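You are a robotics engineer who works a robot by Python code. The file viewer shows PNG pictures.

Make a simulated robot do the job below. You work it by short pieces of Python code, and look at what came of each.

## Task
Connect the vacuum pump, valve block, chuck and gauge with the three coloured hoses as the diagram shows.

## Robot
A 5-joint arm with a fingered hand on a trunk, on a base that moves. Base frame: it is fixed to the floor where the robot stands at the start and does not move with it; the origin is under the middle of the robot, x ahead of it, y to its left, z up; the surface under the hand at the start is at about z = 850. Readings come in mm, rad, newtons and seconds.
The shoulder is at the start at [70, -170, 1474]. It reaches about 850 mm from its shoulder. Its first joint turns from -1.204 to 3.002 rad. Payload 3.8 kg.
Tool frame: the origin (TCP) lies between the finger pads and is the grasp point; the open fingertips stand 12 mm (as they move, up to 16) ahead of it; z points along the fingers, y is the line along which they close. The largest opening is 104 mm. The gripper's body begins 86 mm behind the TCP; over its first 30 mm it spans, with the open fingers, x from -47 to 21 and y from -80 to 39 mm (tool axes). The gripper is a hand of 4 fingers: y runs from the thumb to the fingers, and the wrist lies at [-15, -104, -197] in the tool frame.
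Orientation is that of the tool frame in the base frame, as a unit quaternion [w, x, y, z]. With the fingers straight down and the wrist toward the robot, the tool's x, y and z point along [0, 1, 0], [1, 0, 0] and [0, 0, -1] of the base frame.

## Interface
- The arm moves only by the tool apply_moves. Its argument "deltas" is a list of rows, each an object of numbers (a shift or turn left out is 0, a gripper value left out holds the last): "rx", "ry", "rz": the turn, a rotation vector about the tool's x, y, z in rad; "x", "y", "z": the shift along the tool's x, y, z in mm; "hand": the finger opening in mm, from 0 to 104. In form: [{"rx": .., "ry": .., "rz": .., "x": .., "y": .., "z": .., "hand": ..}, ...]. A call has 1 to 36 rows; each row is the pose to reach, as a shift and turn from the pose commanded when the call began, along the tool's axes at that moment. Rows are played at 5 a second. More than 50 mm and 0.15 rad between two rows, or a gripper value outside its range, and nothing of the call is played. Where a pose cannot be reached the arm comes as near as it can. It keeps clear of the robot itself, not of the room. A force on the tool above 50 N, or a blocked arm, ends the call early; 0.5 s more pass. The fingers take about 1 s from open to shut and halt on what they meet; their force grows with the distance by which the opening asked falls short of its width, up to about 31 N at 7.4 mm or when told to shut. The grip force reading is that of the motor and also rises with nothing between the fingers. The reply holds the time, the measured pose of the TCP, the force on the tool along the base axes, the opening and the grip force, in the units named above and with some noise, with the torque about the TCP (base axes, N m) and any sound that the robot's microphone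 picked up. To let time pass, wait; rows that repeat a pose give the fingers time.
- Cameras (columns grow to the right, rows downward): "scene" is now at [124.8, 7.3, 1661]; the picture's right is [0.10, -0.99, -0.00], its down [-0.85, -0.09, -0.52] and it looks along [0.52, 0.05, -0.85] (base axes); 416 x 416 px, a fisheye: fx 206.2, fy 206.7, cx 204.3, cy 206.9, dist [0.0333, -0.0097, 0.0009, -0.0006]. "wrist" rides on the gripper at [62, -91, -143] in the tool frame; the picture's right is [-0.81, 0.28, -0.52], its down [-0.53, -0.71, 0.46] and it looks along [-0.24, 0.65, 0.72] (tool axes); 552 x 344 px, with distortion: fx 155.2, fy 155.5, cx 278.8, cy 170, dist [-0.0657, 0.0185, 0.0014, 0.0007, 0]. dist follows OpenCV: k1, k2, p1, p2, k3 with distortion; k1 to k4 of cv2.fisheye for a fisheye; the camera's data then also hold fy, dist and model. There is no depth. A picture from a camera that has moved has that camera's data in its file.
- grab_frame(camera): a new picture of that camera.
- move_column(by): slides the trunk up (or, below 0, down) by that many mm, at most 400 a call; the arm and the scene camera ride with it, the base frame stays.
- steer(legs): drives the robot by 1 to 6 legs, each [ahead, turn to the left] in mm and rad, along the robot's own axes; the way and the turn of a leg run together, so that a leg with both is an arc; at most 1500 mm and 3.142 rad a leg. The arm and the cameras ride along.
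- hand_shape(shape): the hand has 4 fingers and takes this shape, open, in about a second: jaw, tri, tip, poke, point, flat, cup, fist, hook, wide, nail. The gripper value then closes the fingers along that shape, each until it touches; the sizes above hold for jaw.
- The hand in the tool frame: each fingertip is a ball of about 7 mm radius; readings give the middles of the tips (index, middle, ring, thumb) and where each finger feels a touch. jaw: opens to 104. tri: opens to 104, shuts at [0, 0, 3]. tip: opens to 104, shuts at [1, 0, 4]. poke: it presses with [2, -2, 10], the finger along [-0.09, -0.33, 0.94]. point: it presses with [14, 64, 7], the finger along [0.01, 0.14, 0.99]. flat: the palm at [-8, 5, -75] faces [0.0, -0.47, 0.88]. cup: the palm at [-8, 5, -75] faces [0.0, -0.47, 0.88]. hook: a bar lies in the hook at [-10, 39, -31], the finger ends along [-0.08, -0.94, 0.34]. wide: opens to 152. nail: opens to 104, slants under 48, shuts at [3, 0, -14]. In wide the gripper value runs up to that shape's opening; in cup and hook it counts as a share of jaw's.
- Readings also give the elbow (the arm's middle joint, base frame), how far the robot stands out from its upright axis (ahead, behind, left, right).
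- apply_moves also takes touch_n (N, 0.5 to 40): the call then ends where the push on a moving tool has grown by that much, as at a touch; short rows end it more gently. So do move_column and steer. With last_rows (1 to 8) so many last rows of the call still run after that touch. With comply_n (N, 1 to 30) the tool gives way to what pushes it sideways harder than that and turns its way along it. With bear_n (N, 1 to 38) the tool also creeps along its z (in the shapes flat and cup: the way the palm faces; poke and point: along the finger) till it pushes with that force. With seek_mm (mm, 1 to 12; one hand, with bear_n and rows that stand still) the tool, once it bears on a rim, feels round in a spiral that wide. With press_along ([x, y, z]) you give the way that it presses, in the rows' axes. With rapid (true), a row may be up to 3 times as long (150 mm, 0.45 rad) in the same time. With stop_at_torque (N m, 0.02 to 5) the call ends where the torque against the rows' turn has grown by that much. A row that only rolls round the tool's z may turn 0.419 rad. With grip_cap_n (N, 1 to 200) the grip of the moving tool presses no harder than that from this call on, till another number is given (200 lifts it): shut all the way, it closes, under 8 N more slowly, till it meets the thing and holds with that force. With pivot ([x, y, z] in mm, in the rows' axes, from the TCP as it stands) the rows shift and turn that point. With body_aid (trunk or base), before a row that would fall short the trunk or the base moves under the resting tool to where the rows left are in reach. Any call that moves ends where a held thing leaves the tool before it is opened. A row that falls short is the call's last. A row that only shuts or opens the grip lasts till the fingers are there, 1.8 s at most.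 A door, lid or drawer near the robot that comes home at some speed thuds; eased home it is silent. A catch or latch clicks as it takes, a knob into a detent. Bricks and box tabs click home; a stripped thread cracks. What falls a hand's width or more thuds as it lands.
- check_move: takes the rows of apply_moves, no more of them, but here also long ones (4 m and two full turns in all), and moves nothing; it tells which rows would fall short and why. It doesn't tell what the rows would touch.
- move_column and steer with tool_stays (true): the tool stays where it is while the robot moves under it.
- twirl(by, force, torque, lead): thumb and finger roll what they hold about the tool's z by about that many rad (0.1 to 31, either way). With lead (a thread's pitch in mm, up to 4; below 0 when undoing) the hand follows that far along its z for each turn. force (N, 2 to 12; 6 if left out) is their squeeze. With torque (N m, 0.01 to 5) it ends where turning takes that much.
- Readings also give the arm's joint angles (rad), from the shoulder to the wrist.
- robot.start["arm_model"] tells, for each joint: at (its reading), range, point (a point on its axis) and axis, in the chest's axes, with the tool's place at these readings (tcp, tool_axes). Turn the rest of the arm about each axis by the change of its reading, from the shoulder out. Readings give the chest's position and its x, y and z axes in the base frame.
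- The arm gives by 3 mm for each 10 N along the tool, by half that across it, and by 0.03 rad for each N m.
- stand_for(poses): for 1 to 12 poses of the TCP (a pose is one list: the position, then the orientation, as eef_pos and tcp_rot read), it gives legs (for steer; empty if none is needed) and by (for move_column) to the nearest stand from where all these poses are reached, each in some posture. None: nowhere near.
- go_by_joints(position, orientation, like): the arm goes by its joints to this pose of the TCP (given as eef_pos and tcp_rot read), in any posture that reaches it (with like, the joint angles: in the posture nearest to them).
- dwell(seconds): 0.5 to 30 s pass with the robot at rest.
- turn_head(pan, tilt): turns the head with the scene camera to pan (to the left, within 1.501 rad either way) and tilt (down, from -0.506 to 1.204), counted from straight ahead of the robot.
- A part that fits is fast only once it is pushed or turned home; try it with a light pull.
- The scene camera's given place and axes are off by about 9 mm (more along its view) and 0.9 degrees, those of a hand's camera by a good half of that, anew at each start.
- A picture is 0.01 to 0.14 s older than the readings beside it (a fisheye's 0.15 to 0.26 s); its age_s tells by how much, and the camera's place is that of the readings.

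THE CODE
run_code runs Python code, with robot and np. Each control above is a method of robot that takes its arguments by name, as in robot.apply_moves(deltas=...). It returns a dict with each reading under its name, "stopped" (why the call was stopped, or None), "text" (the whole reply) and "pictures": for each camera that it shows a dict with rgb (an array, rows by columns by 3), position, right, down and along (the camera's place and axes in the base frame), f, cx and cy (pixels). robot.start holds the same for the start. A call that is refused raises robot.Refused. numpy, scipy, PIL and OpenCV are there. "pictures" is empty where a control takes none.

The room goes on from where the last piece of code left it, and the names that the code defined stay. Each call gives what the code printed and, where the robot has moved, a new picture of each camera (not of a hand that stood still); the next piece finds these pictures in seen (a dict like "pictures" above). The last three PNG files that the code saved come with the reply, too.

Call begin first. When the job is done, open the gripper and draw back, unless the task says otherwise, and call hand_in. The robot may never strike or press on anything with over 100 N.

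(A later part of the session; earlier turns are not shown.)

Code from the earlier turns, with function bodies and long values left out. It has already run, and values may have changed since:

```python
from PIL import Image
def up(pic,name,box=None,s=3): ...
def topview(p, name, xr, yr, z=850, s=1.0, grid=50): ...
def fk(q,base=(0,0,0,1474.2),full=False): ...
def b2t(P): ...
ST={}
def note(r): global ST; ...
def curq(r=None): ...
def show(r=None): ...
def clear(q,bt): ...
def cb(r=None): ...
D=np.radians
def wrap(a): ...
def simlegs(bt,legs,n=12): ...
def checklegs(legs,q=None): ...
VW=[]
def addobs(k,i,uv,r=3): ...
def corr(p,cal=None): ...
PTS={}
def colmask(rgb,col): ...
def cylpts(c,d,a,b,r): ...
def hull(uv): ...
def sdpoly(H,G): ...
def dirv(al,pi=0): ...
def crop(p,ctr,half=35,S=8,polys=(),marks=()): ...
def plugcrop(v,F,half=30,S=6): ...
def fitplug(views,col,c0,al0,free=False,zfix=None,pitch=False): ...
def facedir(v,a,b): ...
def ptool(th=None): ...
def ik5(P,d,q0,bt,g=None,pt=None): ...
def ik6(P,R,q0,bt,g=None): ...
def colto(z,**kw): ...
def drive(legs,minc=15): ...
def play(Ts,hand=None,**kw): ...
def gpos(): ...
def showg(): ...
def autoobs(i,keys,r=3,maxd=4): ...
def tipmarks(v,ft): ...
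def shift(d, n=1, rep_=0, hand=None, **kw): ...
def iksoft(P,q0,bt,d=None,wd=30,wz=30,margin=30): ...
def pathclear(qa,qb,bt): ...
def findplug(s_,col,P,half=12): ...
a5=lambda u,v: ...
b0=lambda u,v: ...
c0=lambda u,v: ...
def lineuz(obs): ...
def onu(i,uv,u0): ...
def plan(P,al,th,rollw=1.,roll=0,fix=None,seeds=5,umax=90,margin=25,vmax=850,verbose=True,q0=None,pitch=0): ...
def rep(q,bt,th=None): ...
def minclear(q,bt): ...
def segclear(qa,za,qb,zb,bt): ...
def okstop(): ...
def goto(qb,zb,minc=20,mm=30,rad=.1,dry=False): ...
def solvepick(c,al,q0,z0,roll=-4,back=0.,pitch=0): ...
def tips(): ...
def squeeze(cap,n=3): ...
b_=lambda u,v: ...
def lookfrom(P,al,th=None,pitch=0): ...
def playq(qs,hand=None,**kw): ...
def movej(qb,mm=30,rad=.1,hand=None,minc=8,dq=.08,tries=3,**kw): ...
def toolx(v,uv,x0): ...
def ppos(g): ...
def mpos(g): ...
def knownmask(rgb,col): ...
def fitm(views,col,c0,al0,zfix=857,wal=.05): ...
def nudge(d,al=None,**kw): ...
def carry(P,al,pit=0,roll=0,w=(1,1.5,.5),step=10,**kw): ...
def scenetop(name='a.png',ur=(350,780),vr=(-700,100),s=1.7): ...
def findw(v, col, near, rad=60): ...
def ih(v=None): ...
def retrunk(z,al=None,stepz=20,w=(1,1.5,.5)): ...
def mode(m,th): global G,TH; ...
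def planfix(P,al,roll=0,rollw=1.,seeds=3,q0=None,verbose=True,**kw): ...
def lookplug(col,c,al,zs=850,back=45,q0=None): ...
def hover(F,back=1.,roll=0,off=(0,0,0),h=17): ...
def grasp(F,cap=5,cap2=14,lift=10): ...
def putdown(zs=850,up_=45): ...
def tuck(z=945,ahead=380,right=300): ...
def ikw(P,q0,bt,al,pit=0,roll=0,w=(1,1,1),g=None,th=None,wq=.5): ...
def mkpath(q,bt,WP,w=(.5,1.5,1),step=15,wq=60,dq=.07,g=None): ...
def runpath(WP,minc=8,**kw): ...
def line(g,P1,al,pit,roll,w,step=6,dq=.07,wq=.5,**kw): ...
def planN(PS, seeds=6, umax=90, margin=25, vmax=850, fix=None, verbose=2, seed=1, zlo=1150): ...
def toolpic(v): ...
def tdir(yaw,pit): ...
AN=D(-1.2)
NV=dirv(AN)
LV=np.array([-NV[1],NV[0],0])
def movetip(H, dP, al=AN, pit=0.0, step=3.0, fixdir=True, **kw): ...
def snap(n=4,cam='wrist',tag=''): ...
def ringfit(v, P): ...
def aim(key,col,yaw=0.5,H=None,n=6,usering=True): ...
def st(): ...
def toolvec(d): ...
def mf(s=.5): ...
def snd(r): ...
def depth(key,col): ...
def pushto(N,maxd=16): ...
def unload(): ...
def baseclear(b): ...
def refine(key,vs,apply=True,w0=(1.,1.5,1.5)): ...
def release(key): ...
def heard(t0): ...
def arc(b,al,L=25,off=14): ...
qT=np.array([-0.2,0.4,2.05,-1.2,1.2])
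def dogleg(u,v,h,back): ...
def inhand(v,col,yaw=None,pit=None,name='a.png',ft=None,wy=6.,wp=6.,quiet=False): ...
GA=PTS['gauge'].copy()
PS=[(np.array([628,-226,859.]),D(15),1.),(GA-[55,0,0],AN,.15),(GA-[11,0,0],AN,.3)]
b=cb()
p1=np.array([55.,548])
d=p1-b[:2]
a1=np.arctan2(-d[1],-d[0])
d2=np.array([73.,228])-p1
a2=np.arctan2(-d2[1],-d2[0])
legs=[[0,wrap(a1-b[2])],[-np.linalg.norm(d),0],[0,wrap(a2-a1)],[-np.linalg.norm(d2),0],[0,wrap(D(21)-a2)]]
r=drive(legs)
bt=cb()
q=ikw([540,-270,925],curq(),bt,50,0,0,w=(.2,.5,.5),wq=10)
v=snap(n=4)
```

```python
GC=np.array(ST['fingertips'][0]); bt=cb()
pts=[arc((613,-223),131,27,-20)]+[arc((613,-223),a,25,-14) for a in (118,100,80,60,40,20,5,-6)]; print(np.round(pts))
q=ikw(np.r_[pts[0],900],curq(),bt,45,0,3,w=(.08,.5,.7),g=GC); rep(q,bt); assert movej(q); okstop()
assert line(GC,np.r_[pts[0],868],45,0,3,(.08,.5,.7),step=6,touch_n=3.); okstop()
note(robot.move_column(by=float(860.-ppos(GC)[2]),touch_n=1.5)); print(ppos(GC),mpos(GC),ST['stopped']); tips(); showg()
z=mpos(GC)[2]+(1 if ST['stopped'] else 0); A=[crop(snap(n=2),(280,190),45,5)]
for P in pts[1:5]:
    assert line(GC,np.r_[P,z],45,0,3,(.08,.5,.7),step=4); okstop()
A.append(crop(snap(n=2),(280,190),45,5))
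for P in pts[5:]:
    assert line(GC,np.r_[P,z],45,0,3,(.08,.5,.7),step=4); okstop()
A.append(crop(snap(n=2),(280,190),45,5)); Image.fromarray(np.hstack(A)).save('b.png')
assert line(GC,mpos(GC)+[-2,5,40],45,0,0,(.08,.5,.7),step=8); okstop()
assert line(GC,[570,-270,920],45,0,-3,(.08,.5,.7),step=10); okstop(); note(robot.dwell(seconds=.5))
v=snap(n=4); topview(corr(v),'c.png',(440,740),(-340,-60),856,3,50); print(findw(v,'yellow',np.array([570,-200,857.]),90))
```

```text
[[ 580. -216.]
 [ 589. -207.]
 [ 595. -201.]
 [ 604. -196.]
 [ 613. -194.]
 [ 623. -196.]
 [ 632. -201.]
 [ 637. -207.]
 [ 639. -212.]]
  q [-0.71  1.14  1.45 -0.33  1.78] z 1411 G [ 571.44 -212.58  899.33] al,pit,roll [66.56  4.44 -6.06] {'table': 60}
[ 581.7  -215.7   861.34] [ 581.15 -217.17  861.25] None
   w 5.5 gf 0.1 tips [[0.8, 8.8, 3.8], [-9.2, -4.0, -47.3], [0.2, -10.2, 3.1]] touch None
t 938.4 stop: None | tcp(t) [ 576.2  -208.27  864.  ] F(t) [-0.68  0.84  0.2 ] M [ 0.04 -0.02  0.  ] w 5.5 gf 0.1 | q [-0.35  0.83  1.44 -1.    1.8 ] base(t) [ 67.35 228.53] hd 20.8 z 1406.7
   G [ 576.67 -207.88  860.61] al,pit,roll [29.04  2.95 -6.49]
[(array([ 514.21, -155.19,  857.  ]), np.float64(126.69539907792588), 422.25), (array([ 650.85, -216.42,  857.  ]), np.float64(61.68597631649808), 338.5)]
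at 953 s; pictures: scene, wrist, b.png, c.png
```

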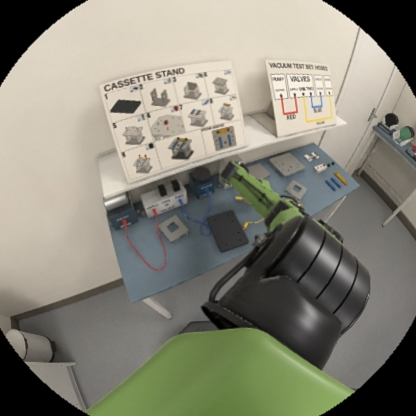

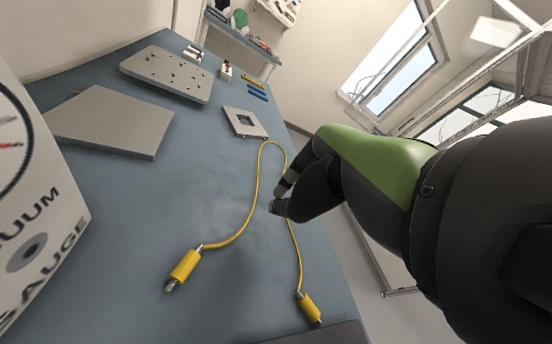

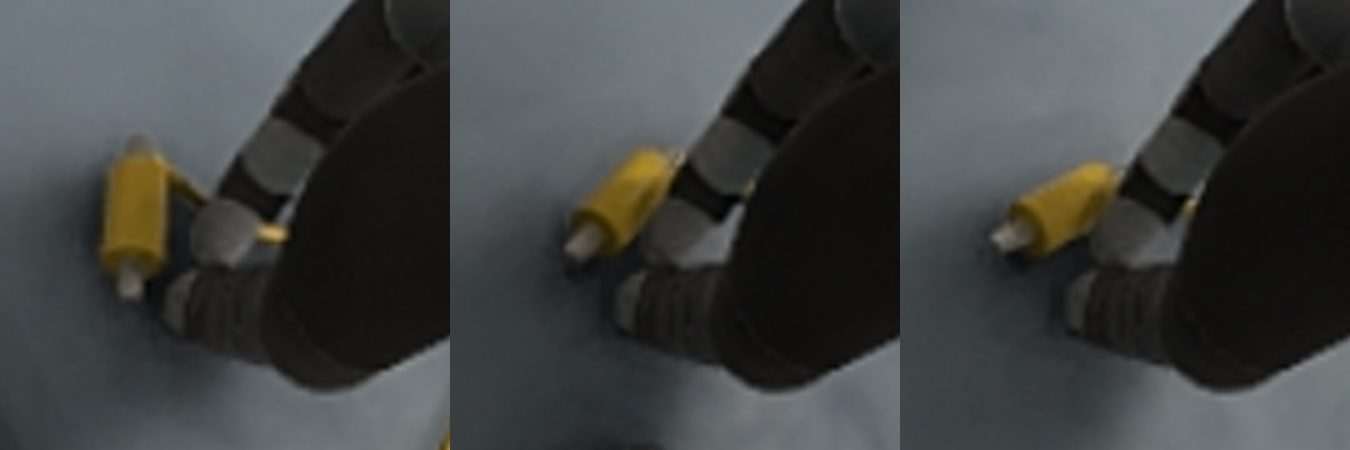

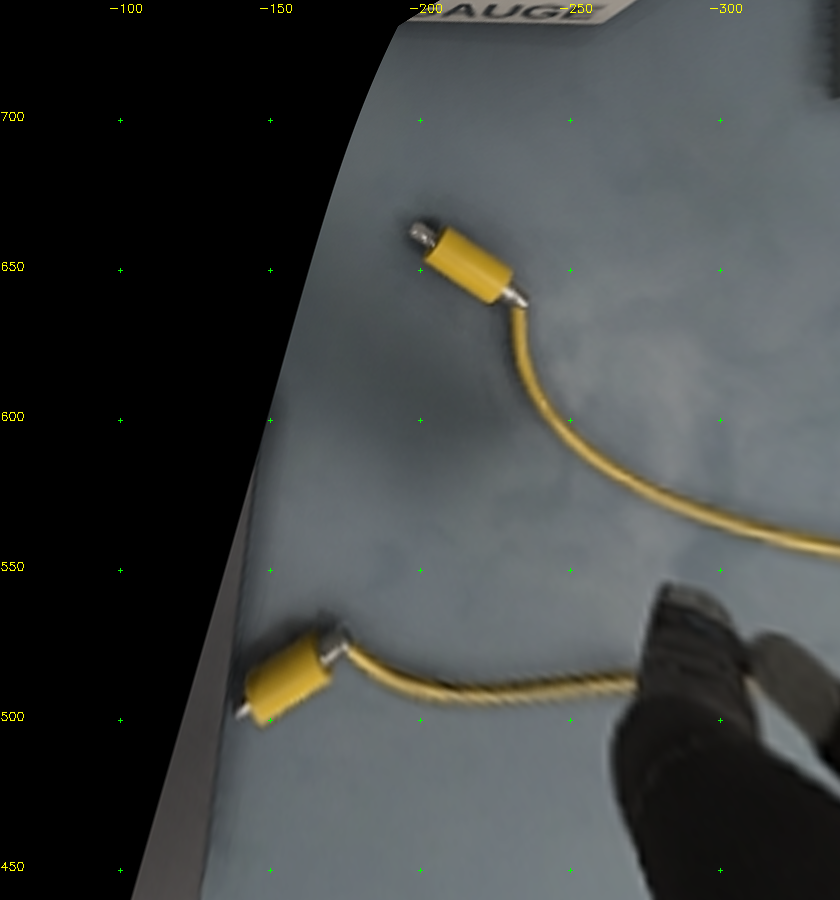

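```python
showg(); print({k:round(x) for k,x in clear(curq(),cb()).items()})
bt=cb(); q=ikw([560,-230,950],np.array([-.5,.95,1.6,-.9,1.9]),bt,50,0,0,w=(.5,.5,.5)); rep(q,bt); assert movej(q); okstop()
mode('nail',28); note(robot.apply_moves(deltas=[{'hand':24.}]*4)); tips()
o=planfix([651,-216,859],D(60),seeds=5)
o2=planfix(GA-[11,0,0],AN,rollw=.2,seeds=3)
```

```text
t 952.7 stop: None | tcp(t) [ 573.74 -261.    923.7 ] F(t) [ 0.23 -0.6  -0.1 ] M [ 0.02 -0.01 -0.02] w 5.8 gf 0.2 | q [ 0.15  0.78  1.07 -1.73  2.06] base(t) [ 67.48 228.6 ] hd 20.8 z 1406.7
   G [ 573.98 -261.37  920.29] al,pit,roll [-25.74  -0.93 -12.22]
{'table': 77, 'shelf': 12, 'wall': 148, 'inst': 113, 'gauge': 46, 'lever': 188, 'disc': 95, 'pump': 359, 'motor': 354, 'brk': 348}
  q [-1.03  1.51  1.74 -0.87  2.41] z 1407 G [ 560. -230.  950.] al,pit,roll [ 47.7   -2.34 -10.61] {}
   w 24.2 gf 0.1 tips [[2.2, 19.0, -14.0], [-9.2, -4.0, -47.3], [1.8, -19.6, -15.4]] touch None
  c0.1 q [-0.78  1.45  1.31  0.02  2.41] base 68 229 21 z1258 al,pit,roll [60. -0. -0.] {'table': 5, 'gauge': 41}
  c0.9 q [ 0.18  0.78  1.07 -1.08  2.04] base 68 229 21 z1352 al,pit,roll [-1.2   0.   -0.18] {'table': 41, 'shelf': 50, 'inst': 38, 'gauge': 8, 'disc': 47}
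at 961 s; pictures: scene, wrist
```

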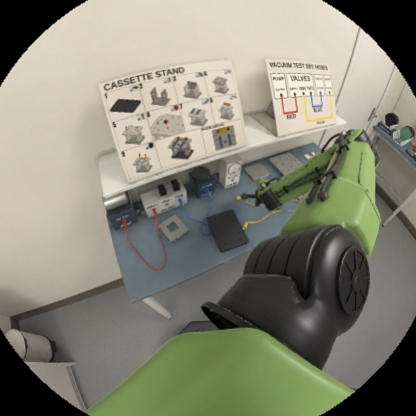

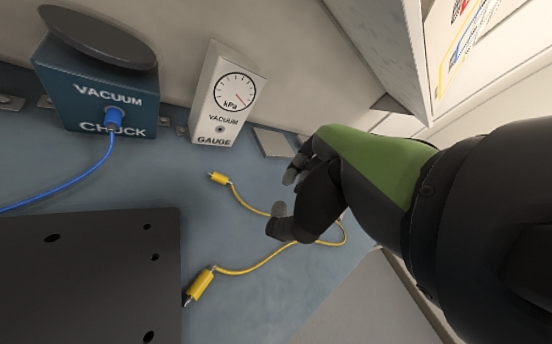

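```python
F=lookplug('yellow',np.array([651,-216.]),D(60),q0=o[0][1])
F=hover(F,back=1.5); showg()
```

```text
c0.1 q [-0.78  1.45  1.31  0.02  2.41] base 68 229 21 z1258 al,pit,roll [60. -0. -0.] {'table': 5, 'gauge': 41}
goto: clearance 43, 2 steps
found [(array([ 652., -214.,  857.]), 54, 395.5)]
{'c': array([ 651.27, -214.88,  857.  ]), 'al': 0.9658687010244299, 'L': 25.0, 'r': 7.0, 'pitch': 0.0, 'rms': 0.119} 55.34020013248296
  q [-0.79  1.45  1.36 -0.07  2.47] z 1261 G [ 650.42 -216.11  859.  ] al,pit,roll [55.34  0.    0.  ] {'table': 5, 'gauge': 44}
goto: clearance 43, 2 steps
hover fit [ 650.68 -214.52  857.  ] 55.3 0.188 d [-1.58  0.25  0.  ]
t 969.3 stop: None | tcp(t) [ 654.91 -212.15  860.7 ] F(t) [1.01 0.2  0.  ] M [-0.    0.02  0.01] w 24.2 gf 0.1 | q [-0.79  1.45  1.35 -0.07  2.47] base(t) [ 67.37 229.58] hd 20.8 z 1276.8
   G [ 651.4  -216.    874.96] al,pit,roll [55.45  0.23 -0.02]
at 969 s; pictures: scene, wrist, a.png
```

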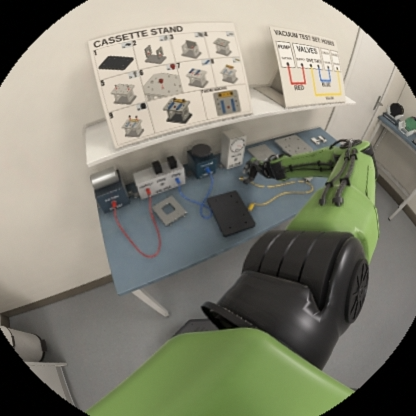

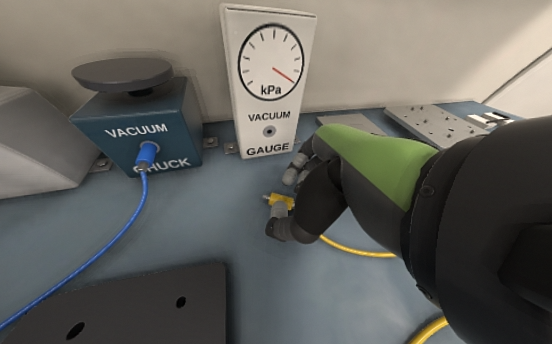

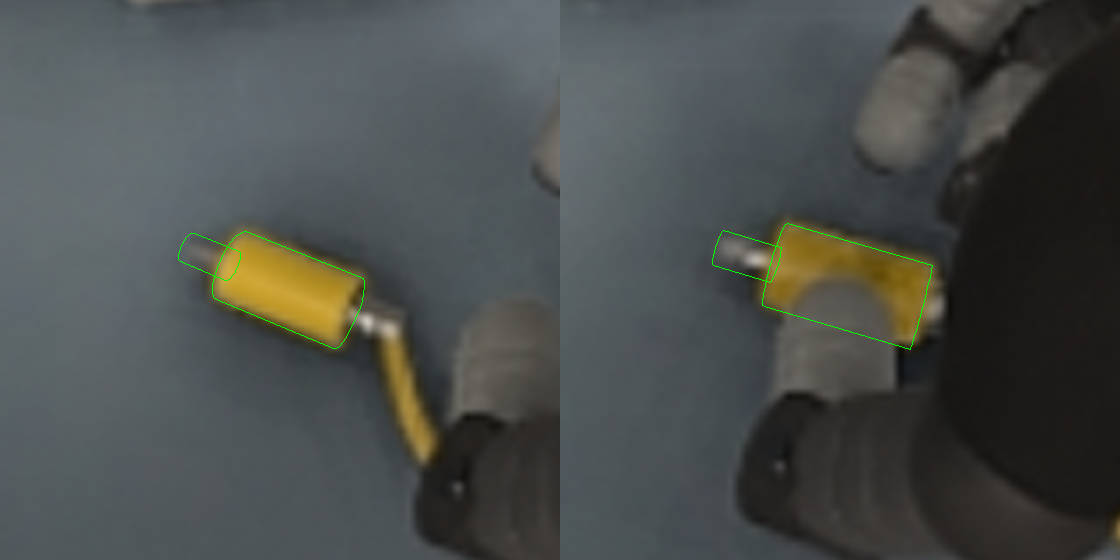

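```python
refine('gauge',[F['v'],VW[-1]],w0=(2,2,2))
grasp(F,cap2=24)
n0=len(VW)
for i in (n0-2,n0-1): a=inhand(VW[i],'yellow',pit=0,name=None)
assert colto(cb()[3]+38); okstop(); tips()
qs=mkpath(curq(),cb(),[([650+k*1.5,-216-k,906],55-k*7) for k in range(1,9)],w=(2,2,.3),step=10,wq=20)
```

```text
off [ 0.04 -0.32] rms 5.9
   off [-0.47 -0.59] rms 5.6
gauge [ 732.45 -223.88  895.23] [-0.19 -0.13  0.19  0.15]
t 972.2 stop: the force on the tool changed by as much as was asked; the commanded pose is now the measured one | tcp(t) [ 652.91 -212.15  843.8 ] F(t) [0.25 0.45 0.8 ] M [-0.05  0.01 -0.01] w 24.3 gf 0.0 | q [-0.81  1.47  1.35 -0.06  2.49] base(t) [ 68.39 229.15] hd 20.8 z 1261.0
   G [ 649.67 -216.1   858.09] al,pit,roll [55.63 -0.02  1.  ]
   w 24.3 gf 0.0 tips [[2.2, 19.0, -14.0], [-9.2, -4.0, -47.3], [1.8, -19.6, -15.4]] touch [[-3.2, 22.9, -8.7], [-12.8, 0.5, -23.9], None, None]
   w 9.4 gf 5.0 tips [[2.6, 10.6, -13.3], [-9.0, -2.9, -55.6], [3.8, -14.0, -15.2]] touch [[0.9, 9.2, -11.8], None, None, [1.8, -8.4, -13.2]]
   w 8.1 gf 10.8 tips [[4.3, 9.9, -13.2], [-9.0, -2.3, -58.3], [2.4, -12.1, -15.4]] touch [[3.6, 5.6, -14.3], None, None, [2.1, -8.1, -14.1]]
t 977.1 stop: None | tcp(t) [ 652.24 -211.62  853.4 ] F(t) [ 0.23 -0.6   0.1 ] M [ 0.01 -0.01 -0.01] w 8.1 gf 10.8 | q [-0.81  1.46  1.36 -0.06  2.49] base(t) [ 68.12 230.28] hd 20.8 z 1270.3
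   G [ 648.95 -215.55  867.68] al,pit,roll [55.35  0.02  0.91]
in hand c [  3.97  -1.3  -14.33] yaw 2.1 pitch 0.0 cost 4.08 mid [  3.2   -1.7  -14.25]
in hand c [  3.47  -0.71 -12.68] yaw 5.0 pitch 0.0 cost 5.43 mid [  3.35  -1.1  -14.3 ]
   w 8.1 gf 10.9 tips [[4.3, 9.9, -13.2], [-9.0, -2.3, -58.3], [2.4, -12.1, -15.4]] touch [[4.8, 5.5, -13.6], None, None, [2.0, -8.2, -14.2]]
  q [-0.82  1.47  1.42 -0.21  2.58] z 1309 G [ 651.5 -217.   906. ] al,pit,roll [48.54  0.39  0.24] {'table': 52, 'gauge': 47}
  q [-0.77  1.42  1.48 -0.4   2.58] z 1309 G [ 653. -218.  906.] al,pit,roll [41.87  1.01 -3.08] {'table': 51, 'gauge': 51}
  q [-0.66  1.31  1.54 -0.6   2.49] z 1309 G [ 654.5 -219.   906. ] al,pit,roll [35.15  1.43 -7.28] {'table': 49, 'gauge': 56}
  q [-0.54  1.21  1.58 -0.8   2.39] z 1309 G [ 656. -220.  906.] al,pit,roll [ 27.94   1.21 -10.26] {'table': 47, 'gauge': 59}
  q [-0.43  1.12  1.59 -0.97  2.31] z 1309 G [ 657.5 -221.   906. ] al,pit,roll [ 20.65   0.88 -11.47] {'table': 46}
  q [-0.33  1.05  1.58 -1.11  2.27] z 1309 G [ 659. -222.  906.] al,pit,roll [ 13.45   0.64 -11.37] {'table': 46}
  q [-0.23  0.99  1.55 -1.23  2.24] z 1309 G [ 660.5 -223.   906. ] al,pit,roll [  6.32   0.48 -10.41] {'table': 47}
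  q [-0.14  0.94  1.52 -1.34  2.24] z 1309 G [ 662. -224.  906.] al,pit,roll [-0.75  0.36 -8.9 ] {'table': 48}
rows 22 min clearance 46
at 978 s; pictures: scene, wrist, b.png
```

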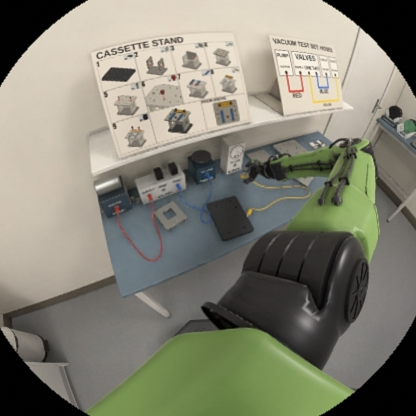

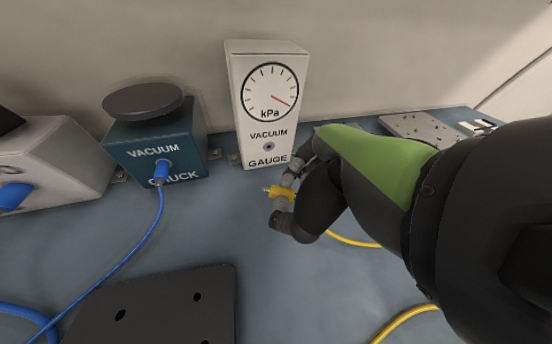

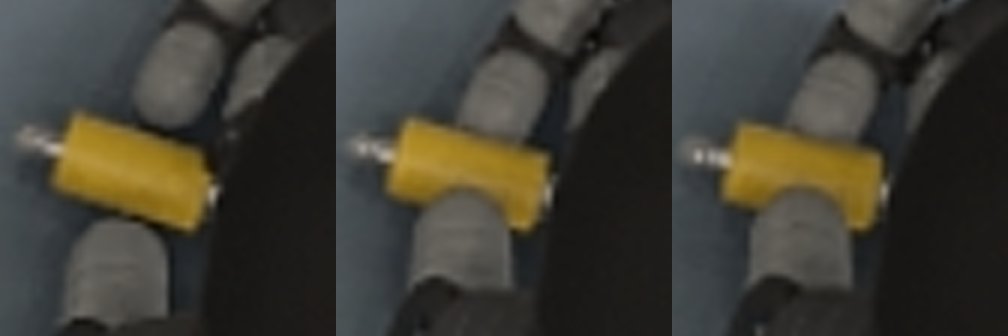

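```python
r=playq(qs); assert r; okstop(); tips()
assert colto(cb()[3]+30); okstop(); note(robot.dwell(seconds=.5)); vA=snap(n=6,tag='gauge')
runpath([([677,-224,897],-1.2)],w=(2,2,.1),step=10); squeeze(30,2); vB=snap(n=6,tag='gauge')
refine('gauge',[vA,vB],w0=(.7,1,1))
H,e=aim('gauge','yellow',yaw=2.); showg()
```

```text
w 8.1 gf 10.7 tips [[4.3, 9.9, -13.2], [-9.0, -2.3, -58.3], [3.7, -12.6, -15.8]] touch [[3.7, 6.3, -13.8], None, None, [2.8, -8.5, -14.2]]
  q [-0.04  0.85  1.34 -1.21  2.19] z 1339 G [ 677. -224.  897.] al,pit,roll [-1.21  0.33 -4.18] {'table': 42, 'gauge': 51}
rows 5 min clearance 42
   w 7.7 gf 13.4 tips [[2.9, 9.7, -14.0], [-9.0, -2.3, -58.3], [4.3, -13.5, -15.5]] touch [[4.1, 5.6, -12.6], None, None, [3.1, -7.4, -13.9]]
   off [ 0.81 -0.69] rms 5.3
   off [-0.44  0.18] rms 6.0
gauge [ 732.46 -224.23  895.23] [-0.68  0.48  0.57 -0.4 ]
in hand c [  4.55  -1.44 -13.55] yaw 2.0 pitch 5.2 cost 5.11 mid [  3.6   -1.9  -14.75]
ring px off [-0.58  0.42] rms 6.1 | hole-tip: gap 32.3 left 1.4 up -4.1 | plug al 1.3 pit 5.6
t 987.7 stop: None | tcp(t) [ 682.01 -227.26  883.5 ] F(t) [-0.15 -0.48  1.2 ] M [-0.03  0.01  0.02] w 7.7 gf 13.4 | q [-0.04  0.85  1.34 -1.2   2.19] base(t) [ 68.87 228.68] hd 20.8 z 1338.6
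   G [ 676.8  -225.44  897.64] al,pit,roll [-1.14  0.58 -4.09]
at 988 s; pictures: scene, wrist, a.png
```

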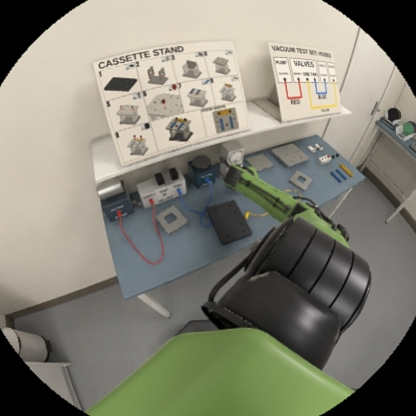

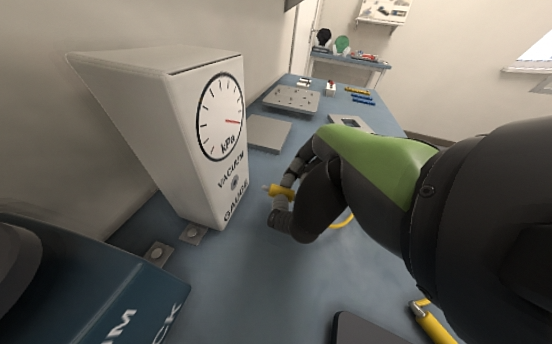

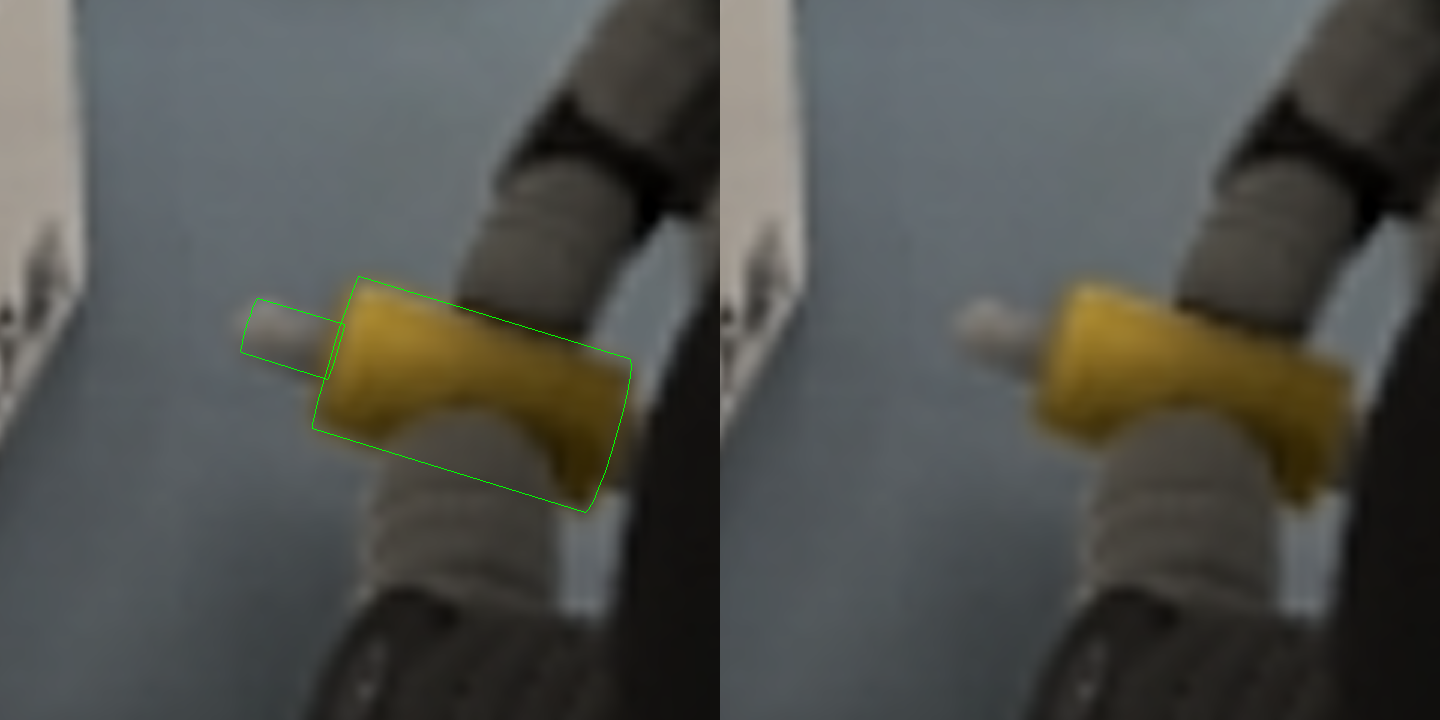

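```python
H,e=aim('gauge','yellow',yaw=1.)
r=movetip(H,e-14*NV,pit=D(2),step=4); okstop(); note(robot.dwell(seconds=.5))
H,e=aim('gauge','yellow',yaw=1.)
r=movetip(H,e-4*NV,pit=D(1.5),step=3); okstop(); note(robot.dwell(seconds=.5))
H,e=aim('gauge','yellow',yaw=1.,usering=False); showg(); print({k:round(x) for k,x in clear(curq(),cb()).items()})
```

```text
in hand c [  4.46  -1.44 -13.57] yaw 1.0 pitch 4.4 cost 5.04 mid [  3.6   -1.9  -14.75]
ring px off [-0.58  0.43] rms 6.0 | hole-tip: gap 32.3 left 1.8 up -3.8 | plug al 0.3 pit 4.9
in hand c [  4.29  -1.45 -13.34] yaw 1.0 pitch 4.1 cost 5.22 mid [  3.6   -1.9  -14.75]
ring px off [-0.01 -0.79] rms 7.4 | hole-tip: gap 14.4 left -1.4 up 1.0 | plug al -1.5 pit 1.6
in hand c [  4.24  -1.45 -13.27] yaw 1.0 pitch 4.2 cost 4.69 mid [  3.6   -1.9  -14.75]
ring px off [-0.07  0.14] rms 6.8 | hole-tip: gap 4.4 left 0.7 up 0.2 | plug al -1.1 pit 1.6
t 991.1 stop: None | tcp(t) [ 709.25 -225.72  881.1 ] F(t) [-0.18 -0.57  0.2 ] M [ 0.03  0.01 -0.01] w 7.7 gf 13.8 | q [ 0.13  0.8   1.18 -1.2   2.05] base(t) [ 68.9  228.78] hd 20.8 z 1338.6
   G [ 704.78 -224.23  895.53] al,pit,roll [-2.11 -2.32 -2.51]
{'table': 42, 'shelf': 51, 'wall': 113, 'inst': 44, 'gauge': 21, 'lever': 150, 'disc': 53, 'pump': 333, 'motor': 334, 'brk': 339}
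at 991 s; pictures: scene, wrist, a.png
```

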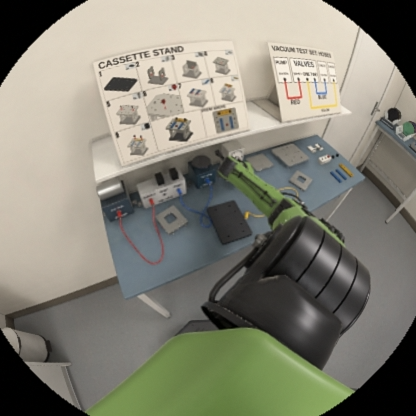

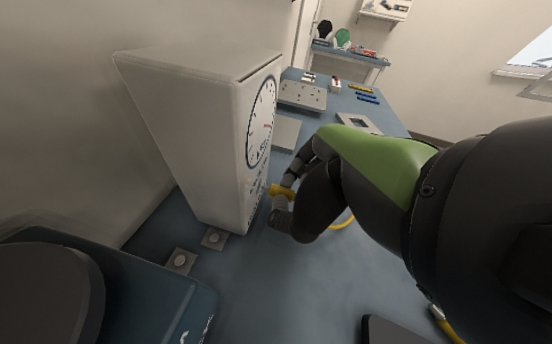

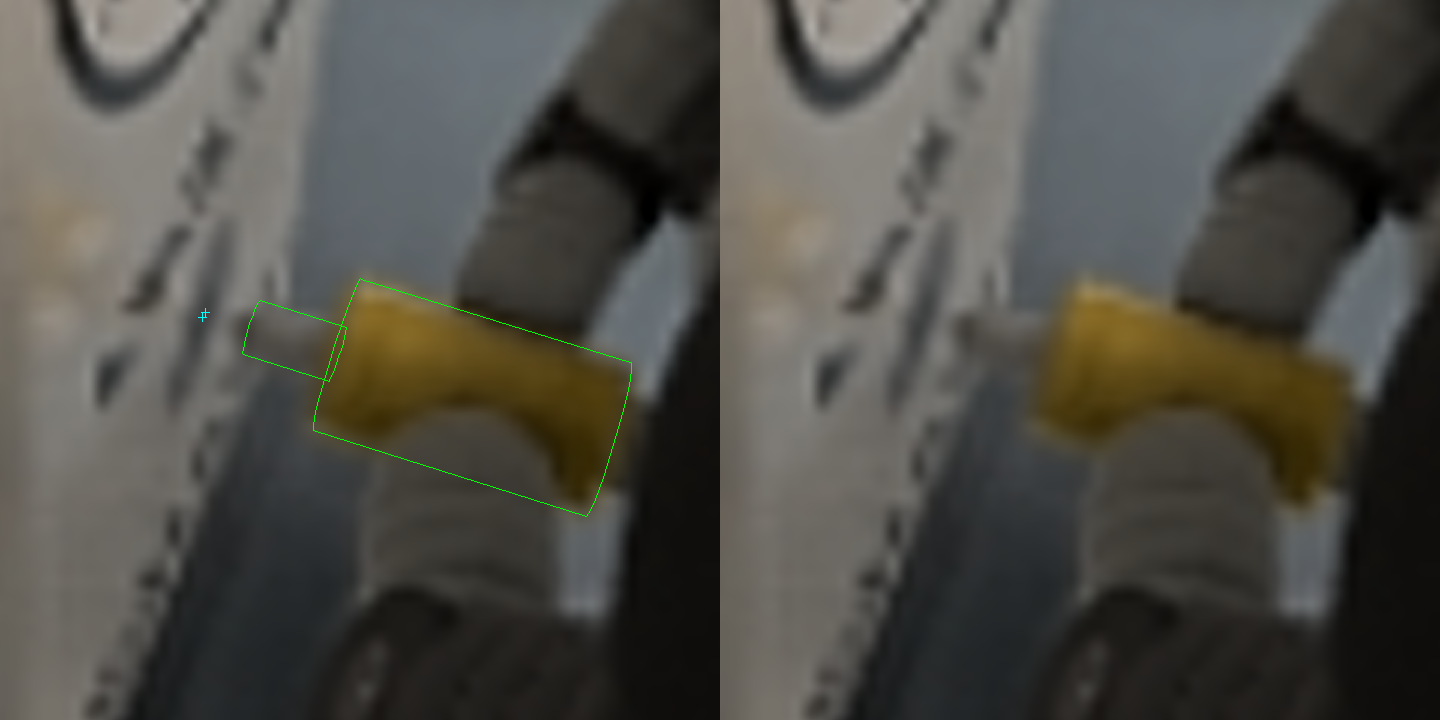

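```python
r=movetip(H,.4*LV+2.8*NV,step=1.5,fixdir=False); okstop()
t0=ST['time_s']; pushto(6,9); depth('gauge','yellow'); pushto(13,11); depth('gauge','yellow'); print(heard(t0))
H2,e=aim('gauge','yellow',yaw=1.,usering=False); tips()
```

```text
push 2.8 [-1.4  -0.1   0.31] []
   push 4.9 [-3.8   0.29 -1.55] []
   push 5.9 [-4.72  0.73 -0.6 ] []
   push 6.9 [-5.3   0.16 -0.76] []
   push 7.9 [-6.35  0.28 -0.67] []
   body front beyond panel -7.1 c in hand [  2.42  -0.72 -13.43]
   push 3.0 [-11.47   2.83  -0.22] []
   push 4.0 [-11.43   1.63  -0.86] []
   push 5.0 [-13.45   1.05  -0.99] []
   body front beyond panel -5.4 c in hand [  2.25  -0.71 -13.9 ]
[]
in hand c [  2.33  -0.71 -13.89] yaw 1.0 pitch 4.7 cost 7.60 mid [  3.15  -1.15 -14.5 ]
ring px off [0.2  1.49] rms 12.2 | hole-tip: gap -2.7 left 0.4 up 1.1 | plug al -1.1 pit 2.1
   w 7.3 gf 30.1 tips [[4.8, 9.6, -13.6], [-9.0, -2.3, -58.3], [1.5, -11.9, -15.4]] touch [[3.0, 5.2, -11.8], None, None, [4.8, -7.4, -13.0]]
at 1003 s; pictures: scene, wrist, a.png
```

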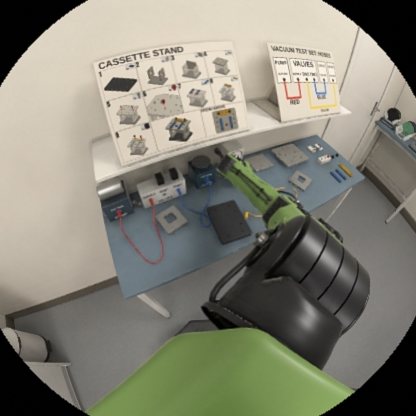

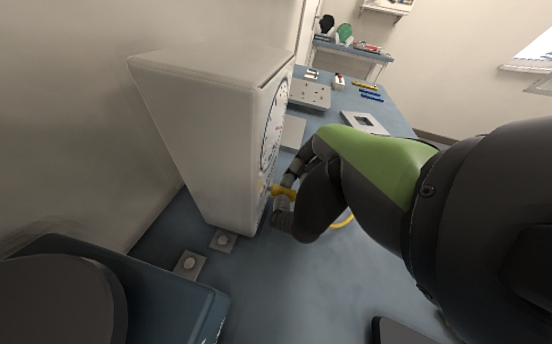

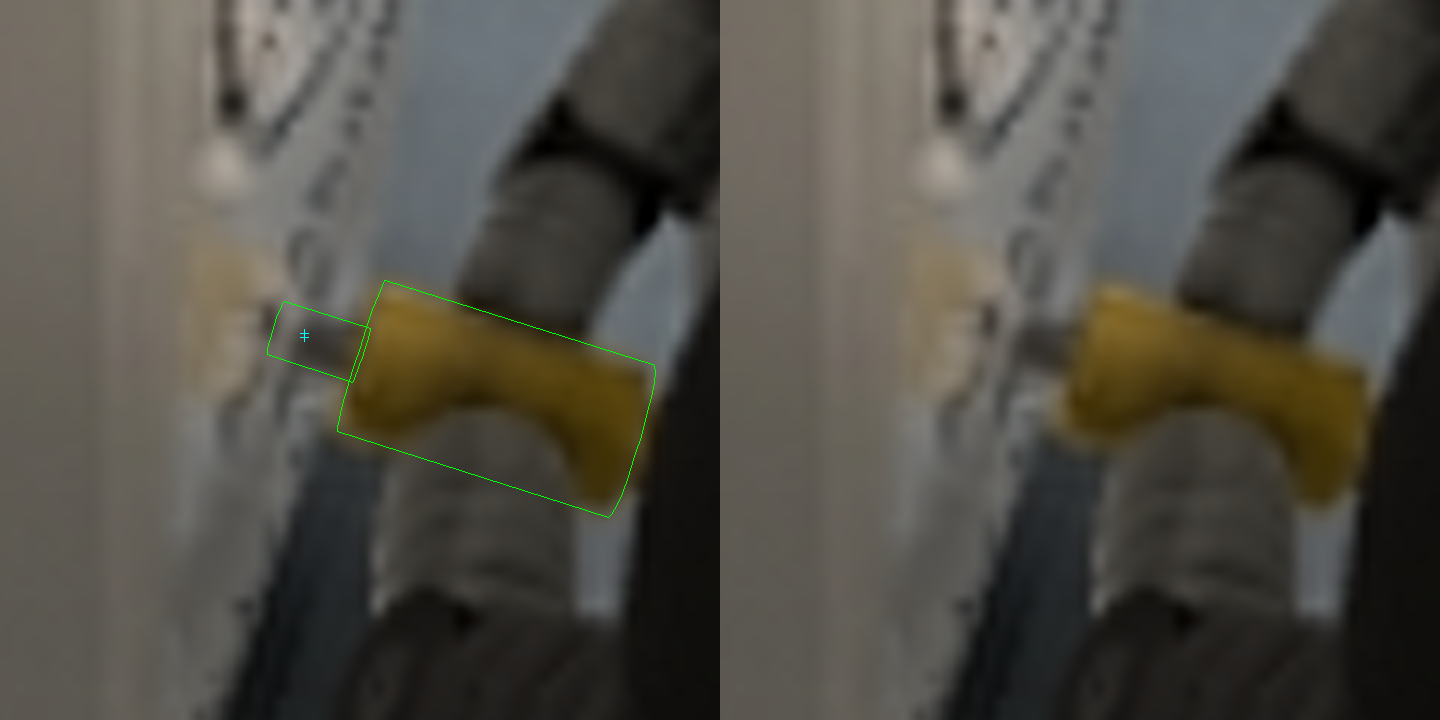

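```python
pushto(17,10); depth('gauge','yellow'); print(heard(t0))
H2,e=aim('gauge','yellow',yaw=1.,usering=False); tips()
```

```text
push 1.6 [-16.2    1.47  -0.16] []
   push 2.6 [-17.02   0.21   0.31] []
   body front beyond panel -3.3 c in hand [  1.31  -0.71 -14.85]
[]
in hand c [  1.36  -0.71 -14.81] yaw 1.0 pitch 3.9 cost 5.60 mid [  2.65  -1.2  -14.9 ]
ring px off [0.3  0.49] rms 10.9 | hole-tip: gap -4.7 left 1.1 up 1.1 | plug al -1.5 pit 1.5
   w 7.2 gf 29.9 tips [[4.8, 9.6, -13.6], [-9.0, -2.3, -58.3], [0.5, -12.0, -16.2]] touch [[3.3, 6.1, -11.7], None, None, [3.2, -7.2, -12.6]]
at 1006 s; pictures: scene, wrist, a.png
```

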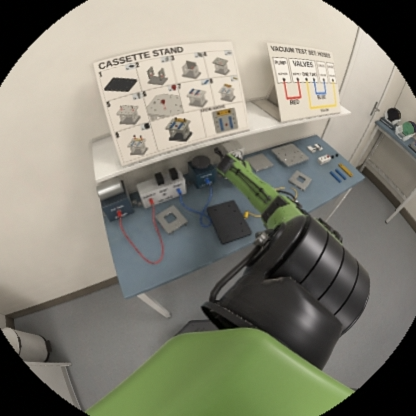

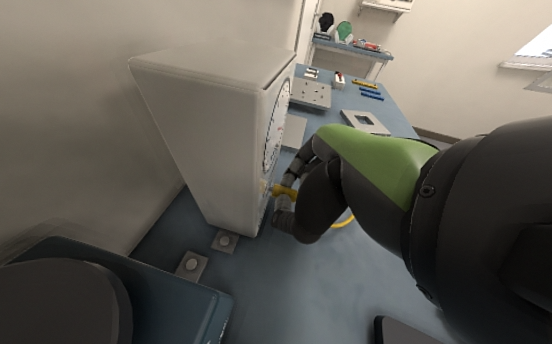

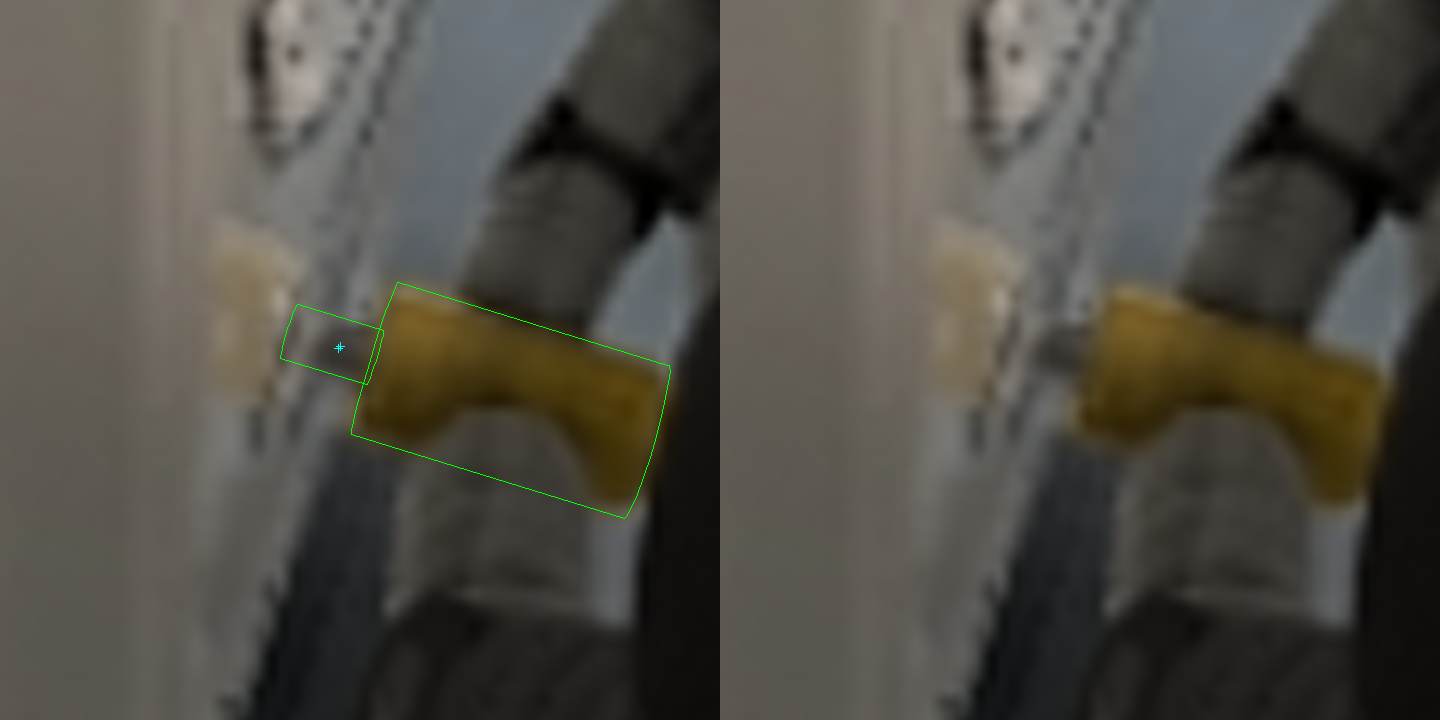

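```python
ms=[]
for i in range(3): note(robot.dwell(seconds=.5)); ms.append(np.r_[b2t(ST['moment']),b2t(ST['ft_force'])])
m=np.mean(ms,0); print(m,'expected moment',np.cross((gpos()-b2t(ST['eef_pos']))/1000,m[3:])); print({k:round(x) for k,x in clear(curq(),cb()).items()})
pushto(21,8); depth('gauge','yellow'); print(heard(t0))
H2,e=aim('gauge','yellow',yaw=1.,usering=False); tips()
```

```text
[  0.    -0.22  -0.02 -16.96   0.66   0.23] expected moment [-0.01 -0.24  0.02]
{'table': 38, 'shelf': 50, 'wall': 103, 'inst': 38, 'gauge': 12, 'lever': 150, 'disc': 47, 'pump': 333, 'motor': 334, 'brk': 339}
   push 2.2 [-18.58   0.81   0.21] []
   push 3.3 [-21.25   0.17   1.35] []
   body front beyond panel -4.2 c in hand [  0.26  -0.14 -15.08]
[]
in hand c [  0.3   -0.14 -15.02] yaw 1.0 pitch 3.5 cost 6.63 mid [  2.55  -0.65 -14.75]
ring px off [0.75 0.71] rms 8.7 | hole-tip: gap -3.8 left 0.5 up 1.8 | plug al -1.5 pit 1.1
   w 6.9 gf 30.2 tips [[4.8, 9.6, -13.6], [-9.0, -2.3, -58.3], [0.3, -10.9, -15.9]] touch [[3.1, 5.7, -12.8], None, None, [2.1, -6.3, -13.6]]
at 1011 s; pictures: scene, wrist, a.png
```

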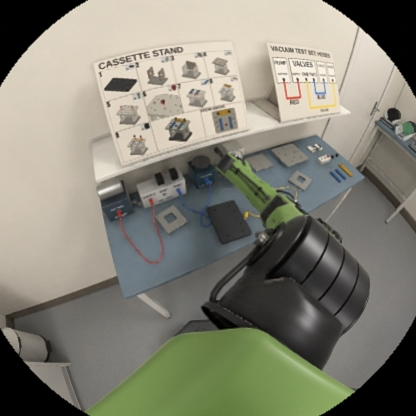

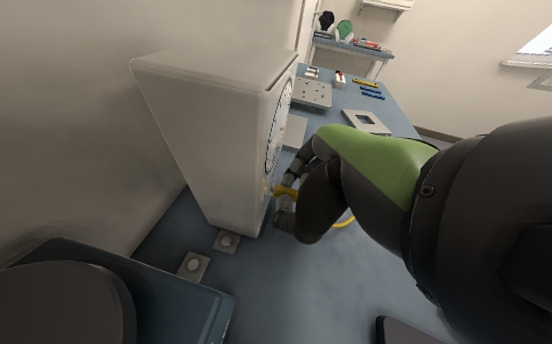

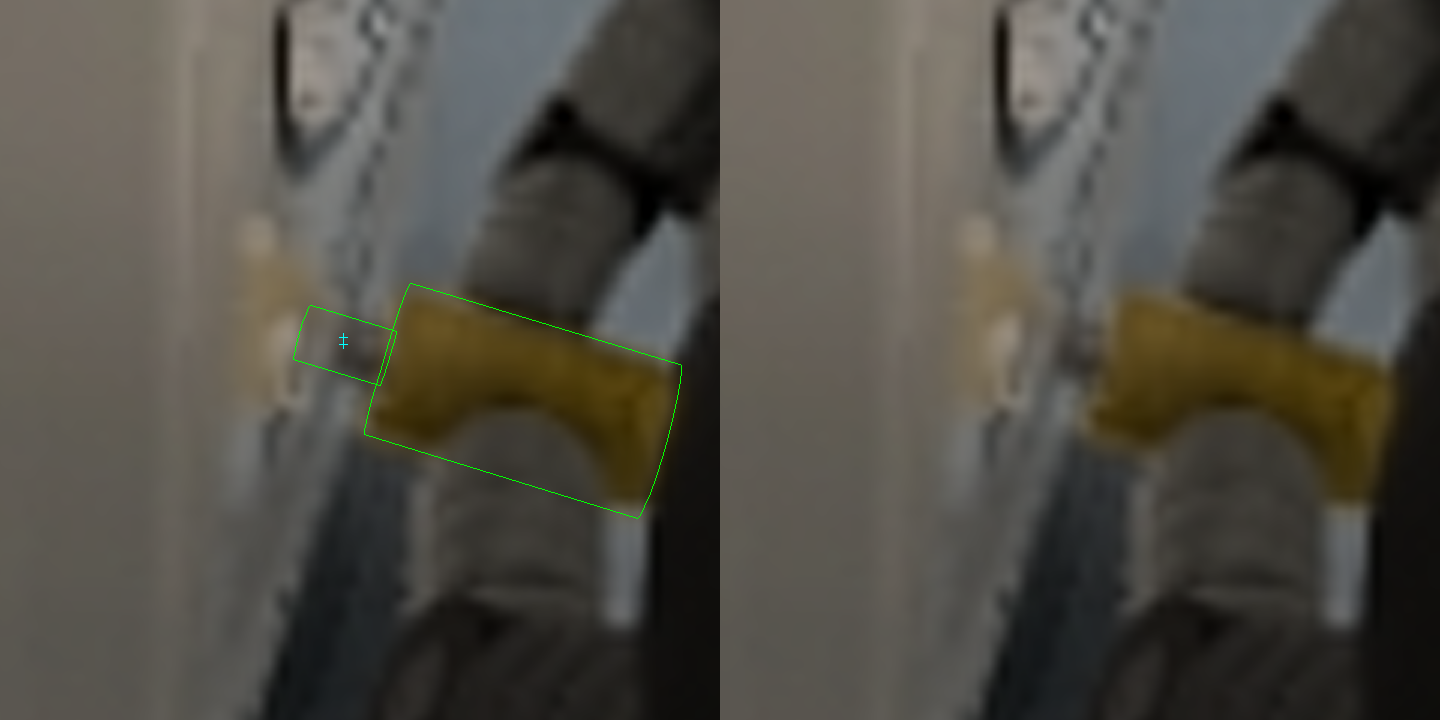

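```python
r=movetip(H,-4*NV,step=1.5,fixdir=False); print(mf())
H=inhand(snap(n=4),'yellow',yaw=1.,name=None)
r=movetip(H,np.zeros(3),al=AN-D(2.5),pit=D(-3),step=1); print(snd(r),mf())
pushto(17,6); depth('gauge','yellow'); print(heard(t0))
H2,e=aim('gauge','yellow',yaw=1.,usering=False); tips()
```

```text
[-13.18  -0.94   0.89]
in hand c [  0.65  -0.8  -15.61] yaw 1.0 pitch 3.2 cost 5.37 mid [  2.1  -1.3 -15. ]
[] [-9.12 -1.81 -1.04]
   push 3.0 [-11.96   0.25   0.11] []
   push 5.3 [-16.85   1.05   0.5 ] []
   push 6.3 [-16.76   0.89   0.97] []
   body front beyond panel -1.6 c in hand [ -0.3   -0.74 -16.14]
[(1013.5, 'heard: snap')]
in hand c [ -0.27  -0.74 -16.08] yaw 1.0 pitch 1.4 cost 2.13 mid [  2.65  -1.25 -14.9 ]
ring px off [-1.03  1.43] rms 3.6 | hole-tip: gap -6.3 left 1.4 up 0.8 | plug al -3.8 pit -4.9
   w 6.7 gf 29.2 tips [[4.8, 9.6, -13.6], [-9.0, -2.3, -58.3], [0.5, -12.1, -16.2]] touch [[2.7, 6.4, -13.5], None, None, [2.1, -7.2, -14.1]]
at 1018 s; pictures: scene, wrist, a.png
```

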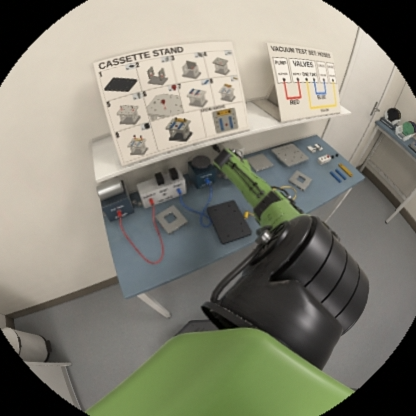

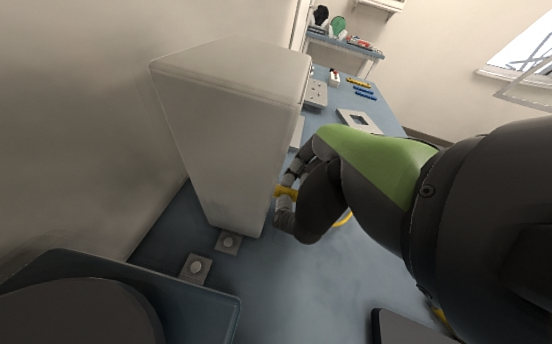

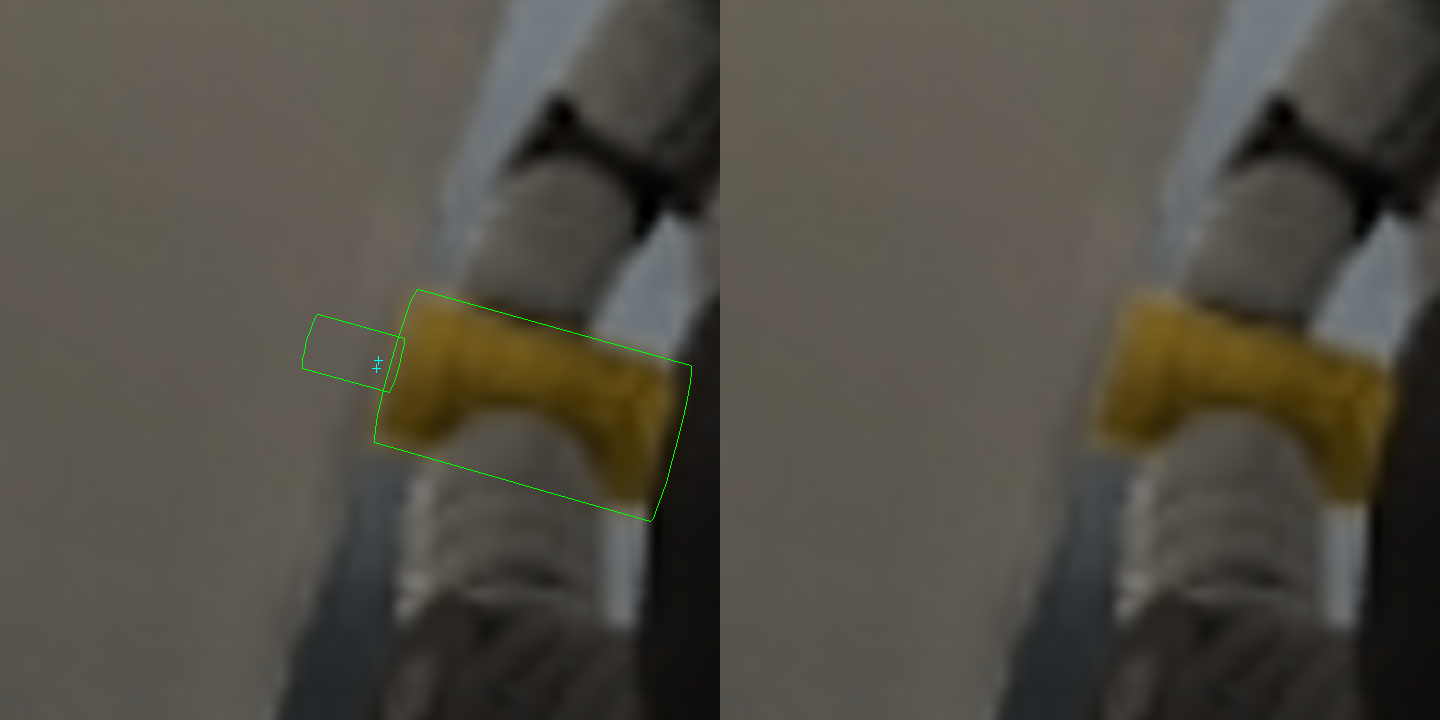

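```python
unload()
r=movetip(H,-2.5*NV,step=1.3,fixdir=False); print(mf()); depth('gauge','yellow')
release('gauge'); print(heard(t0))
bt=cb(); q=ikw([600,-240,940],curq(),bt,20,0,0,w=(.5,.5,.2),wq=20); rep(q,bt); assert movej(q); okstop()
q=ikw([530,-270,925],curq(),bt,45,0,0,w=(.5,.5,.2),wq=20); rep(q,bt); assert movej(q); okstop(); note(robot.dwell(seconds=.5))
v=snap(n=4); up(v,'b.png',s=2); topview(corr(v),'c.png',(420,740),(-380,-60),856,2.7,50); print(findw(v,'yellow',np.array([520,-170,857.]),80))
```

```text
unload [-9.13 -2.11  0.09]
   unload [-2.15  0.46  0.46]
[ 1.6  -1.51  0.28]
   body front beyond panel -0.4 c in hand [  2.5   -0.99 -14.12]
   w 28.2 gf 0.0 tips [[1.5, 21.0, -14.0], [-9.0, -4.0, -47.6], [2.6, -21.8, -15.1]] touch None
[(1013.5, 'heard: snap')]
  q [-0.36  1.05  1.68 -1.48  2.14] z 1338 G [ 600. -240.  940.] al,pit,roll [  3.88 -13.43 -20.1 ] {}
  q [-0.81  1.27  1.78 -1.36  2.35] z 1338 G [ 530. -270.  925.] al,pit,roll [ 12.96 -22.5  -26.02] {'table': 60}
[(array([ 526.29, -158.97,  857.  ]), np.float64(46.894443263176484), 146.25)]
at 1033 s; pictures: scene, wrist, a.png, b.png, c.png
```

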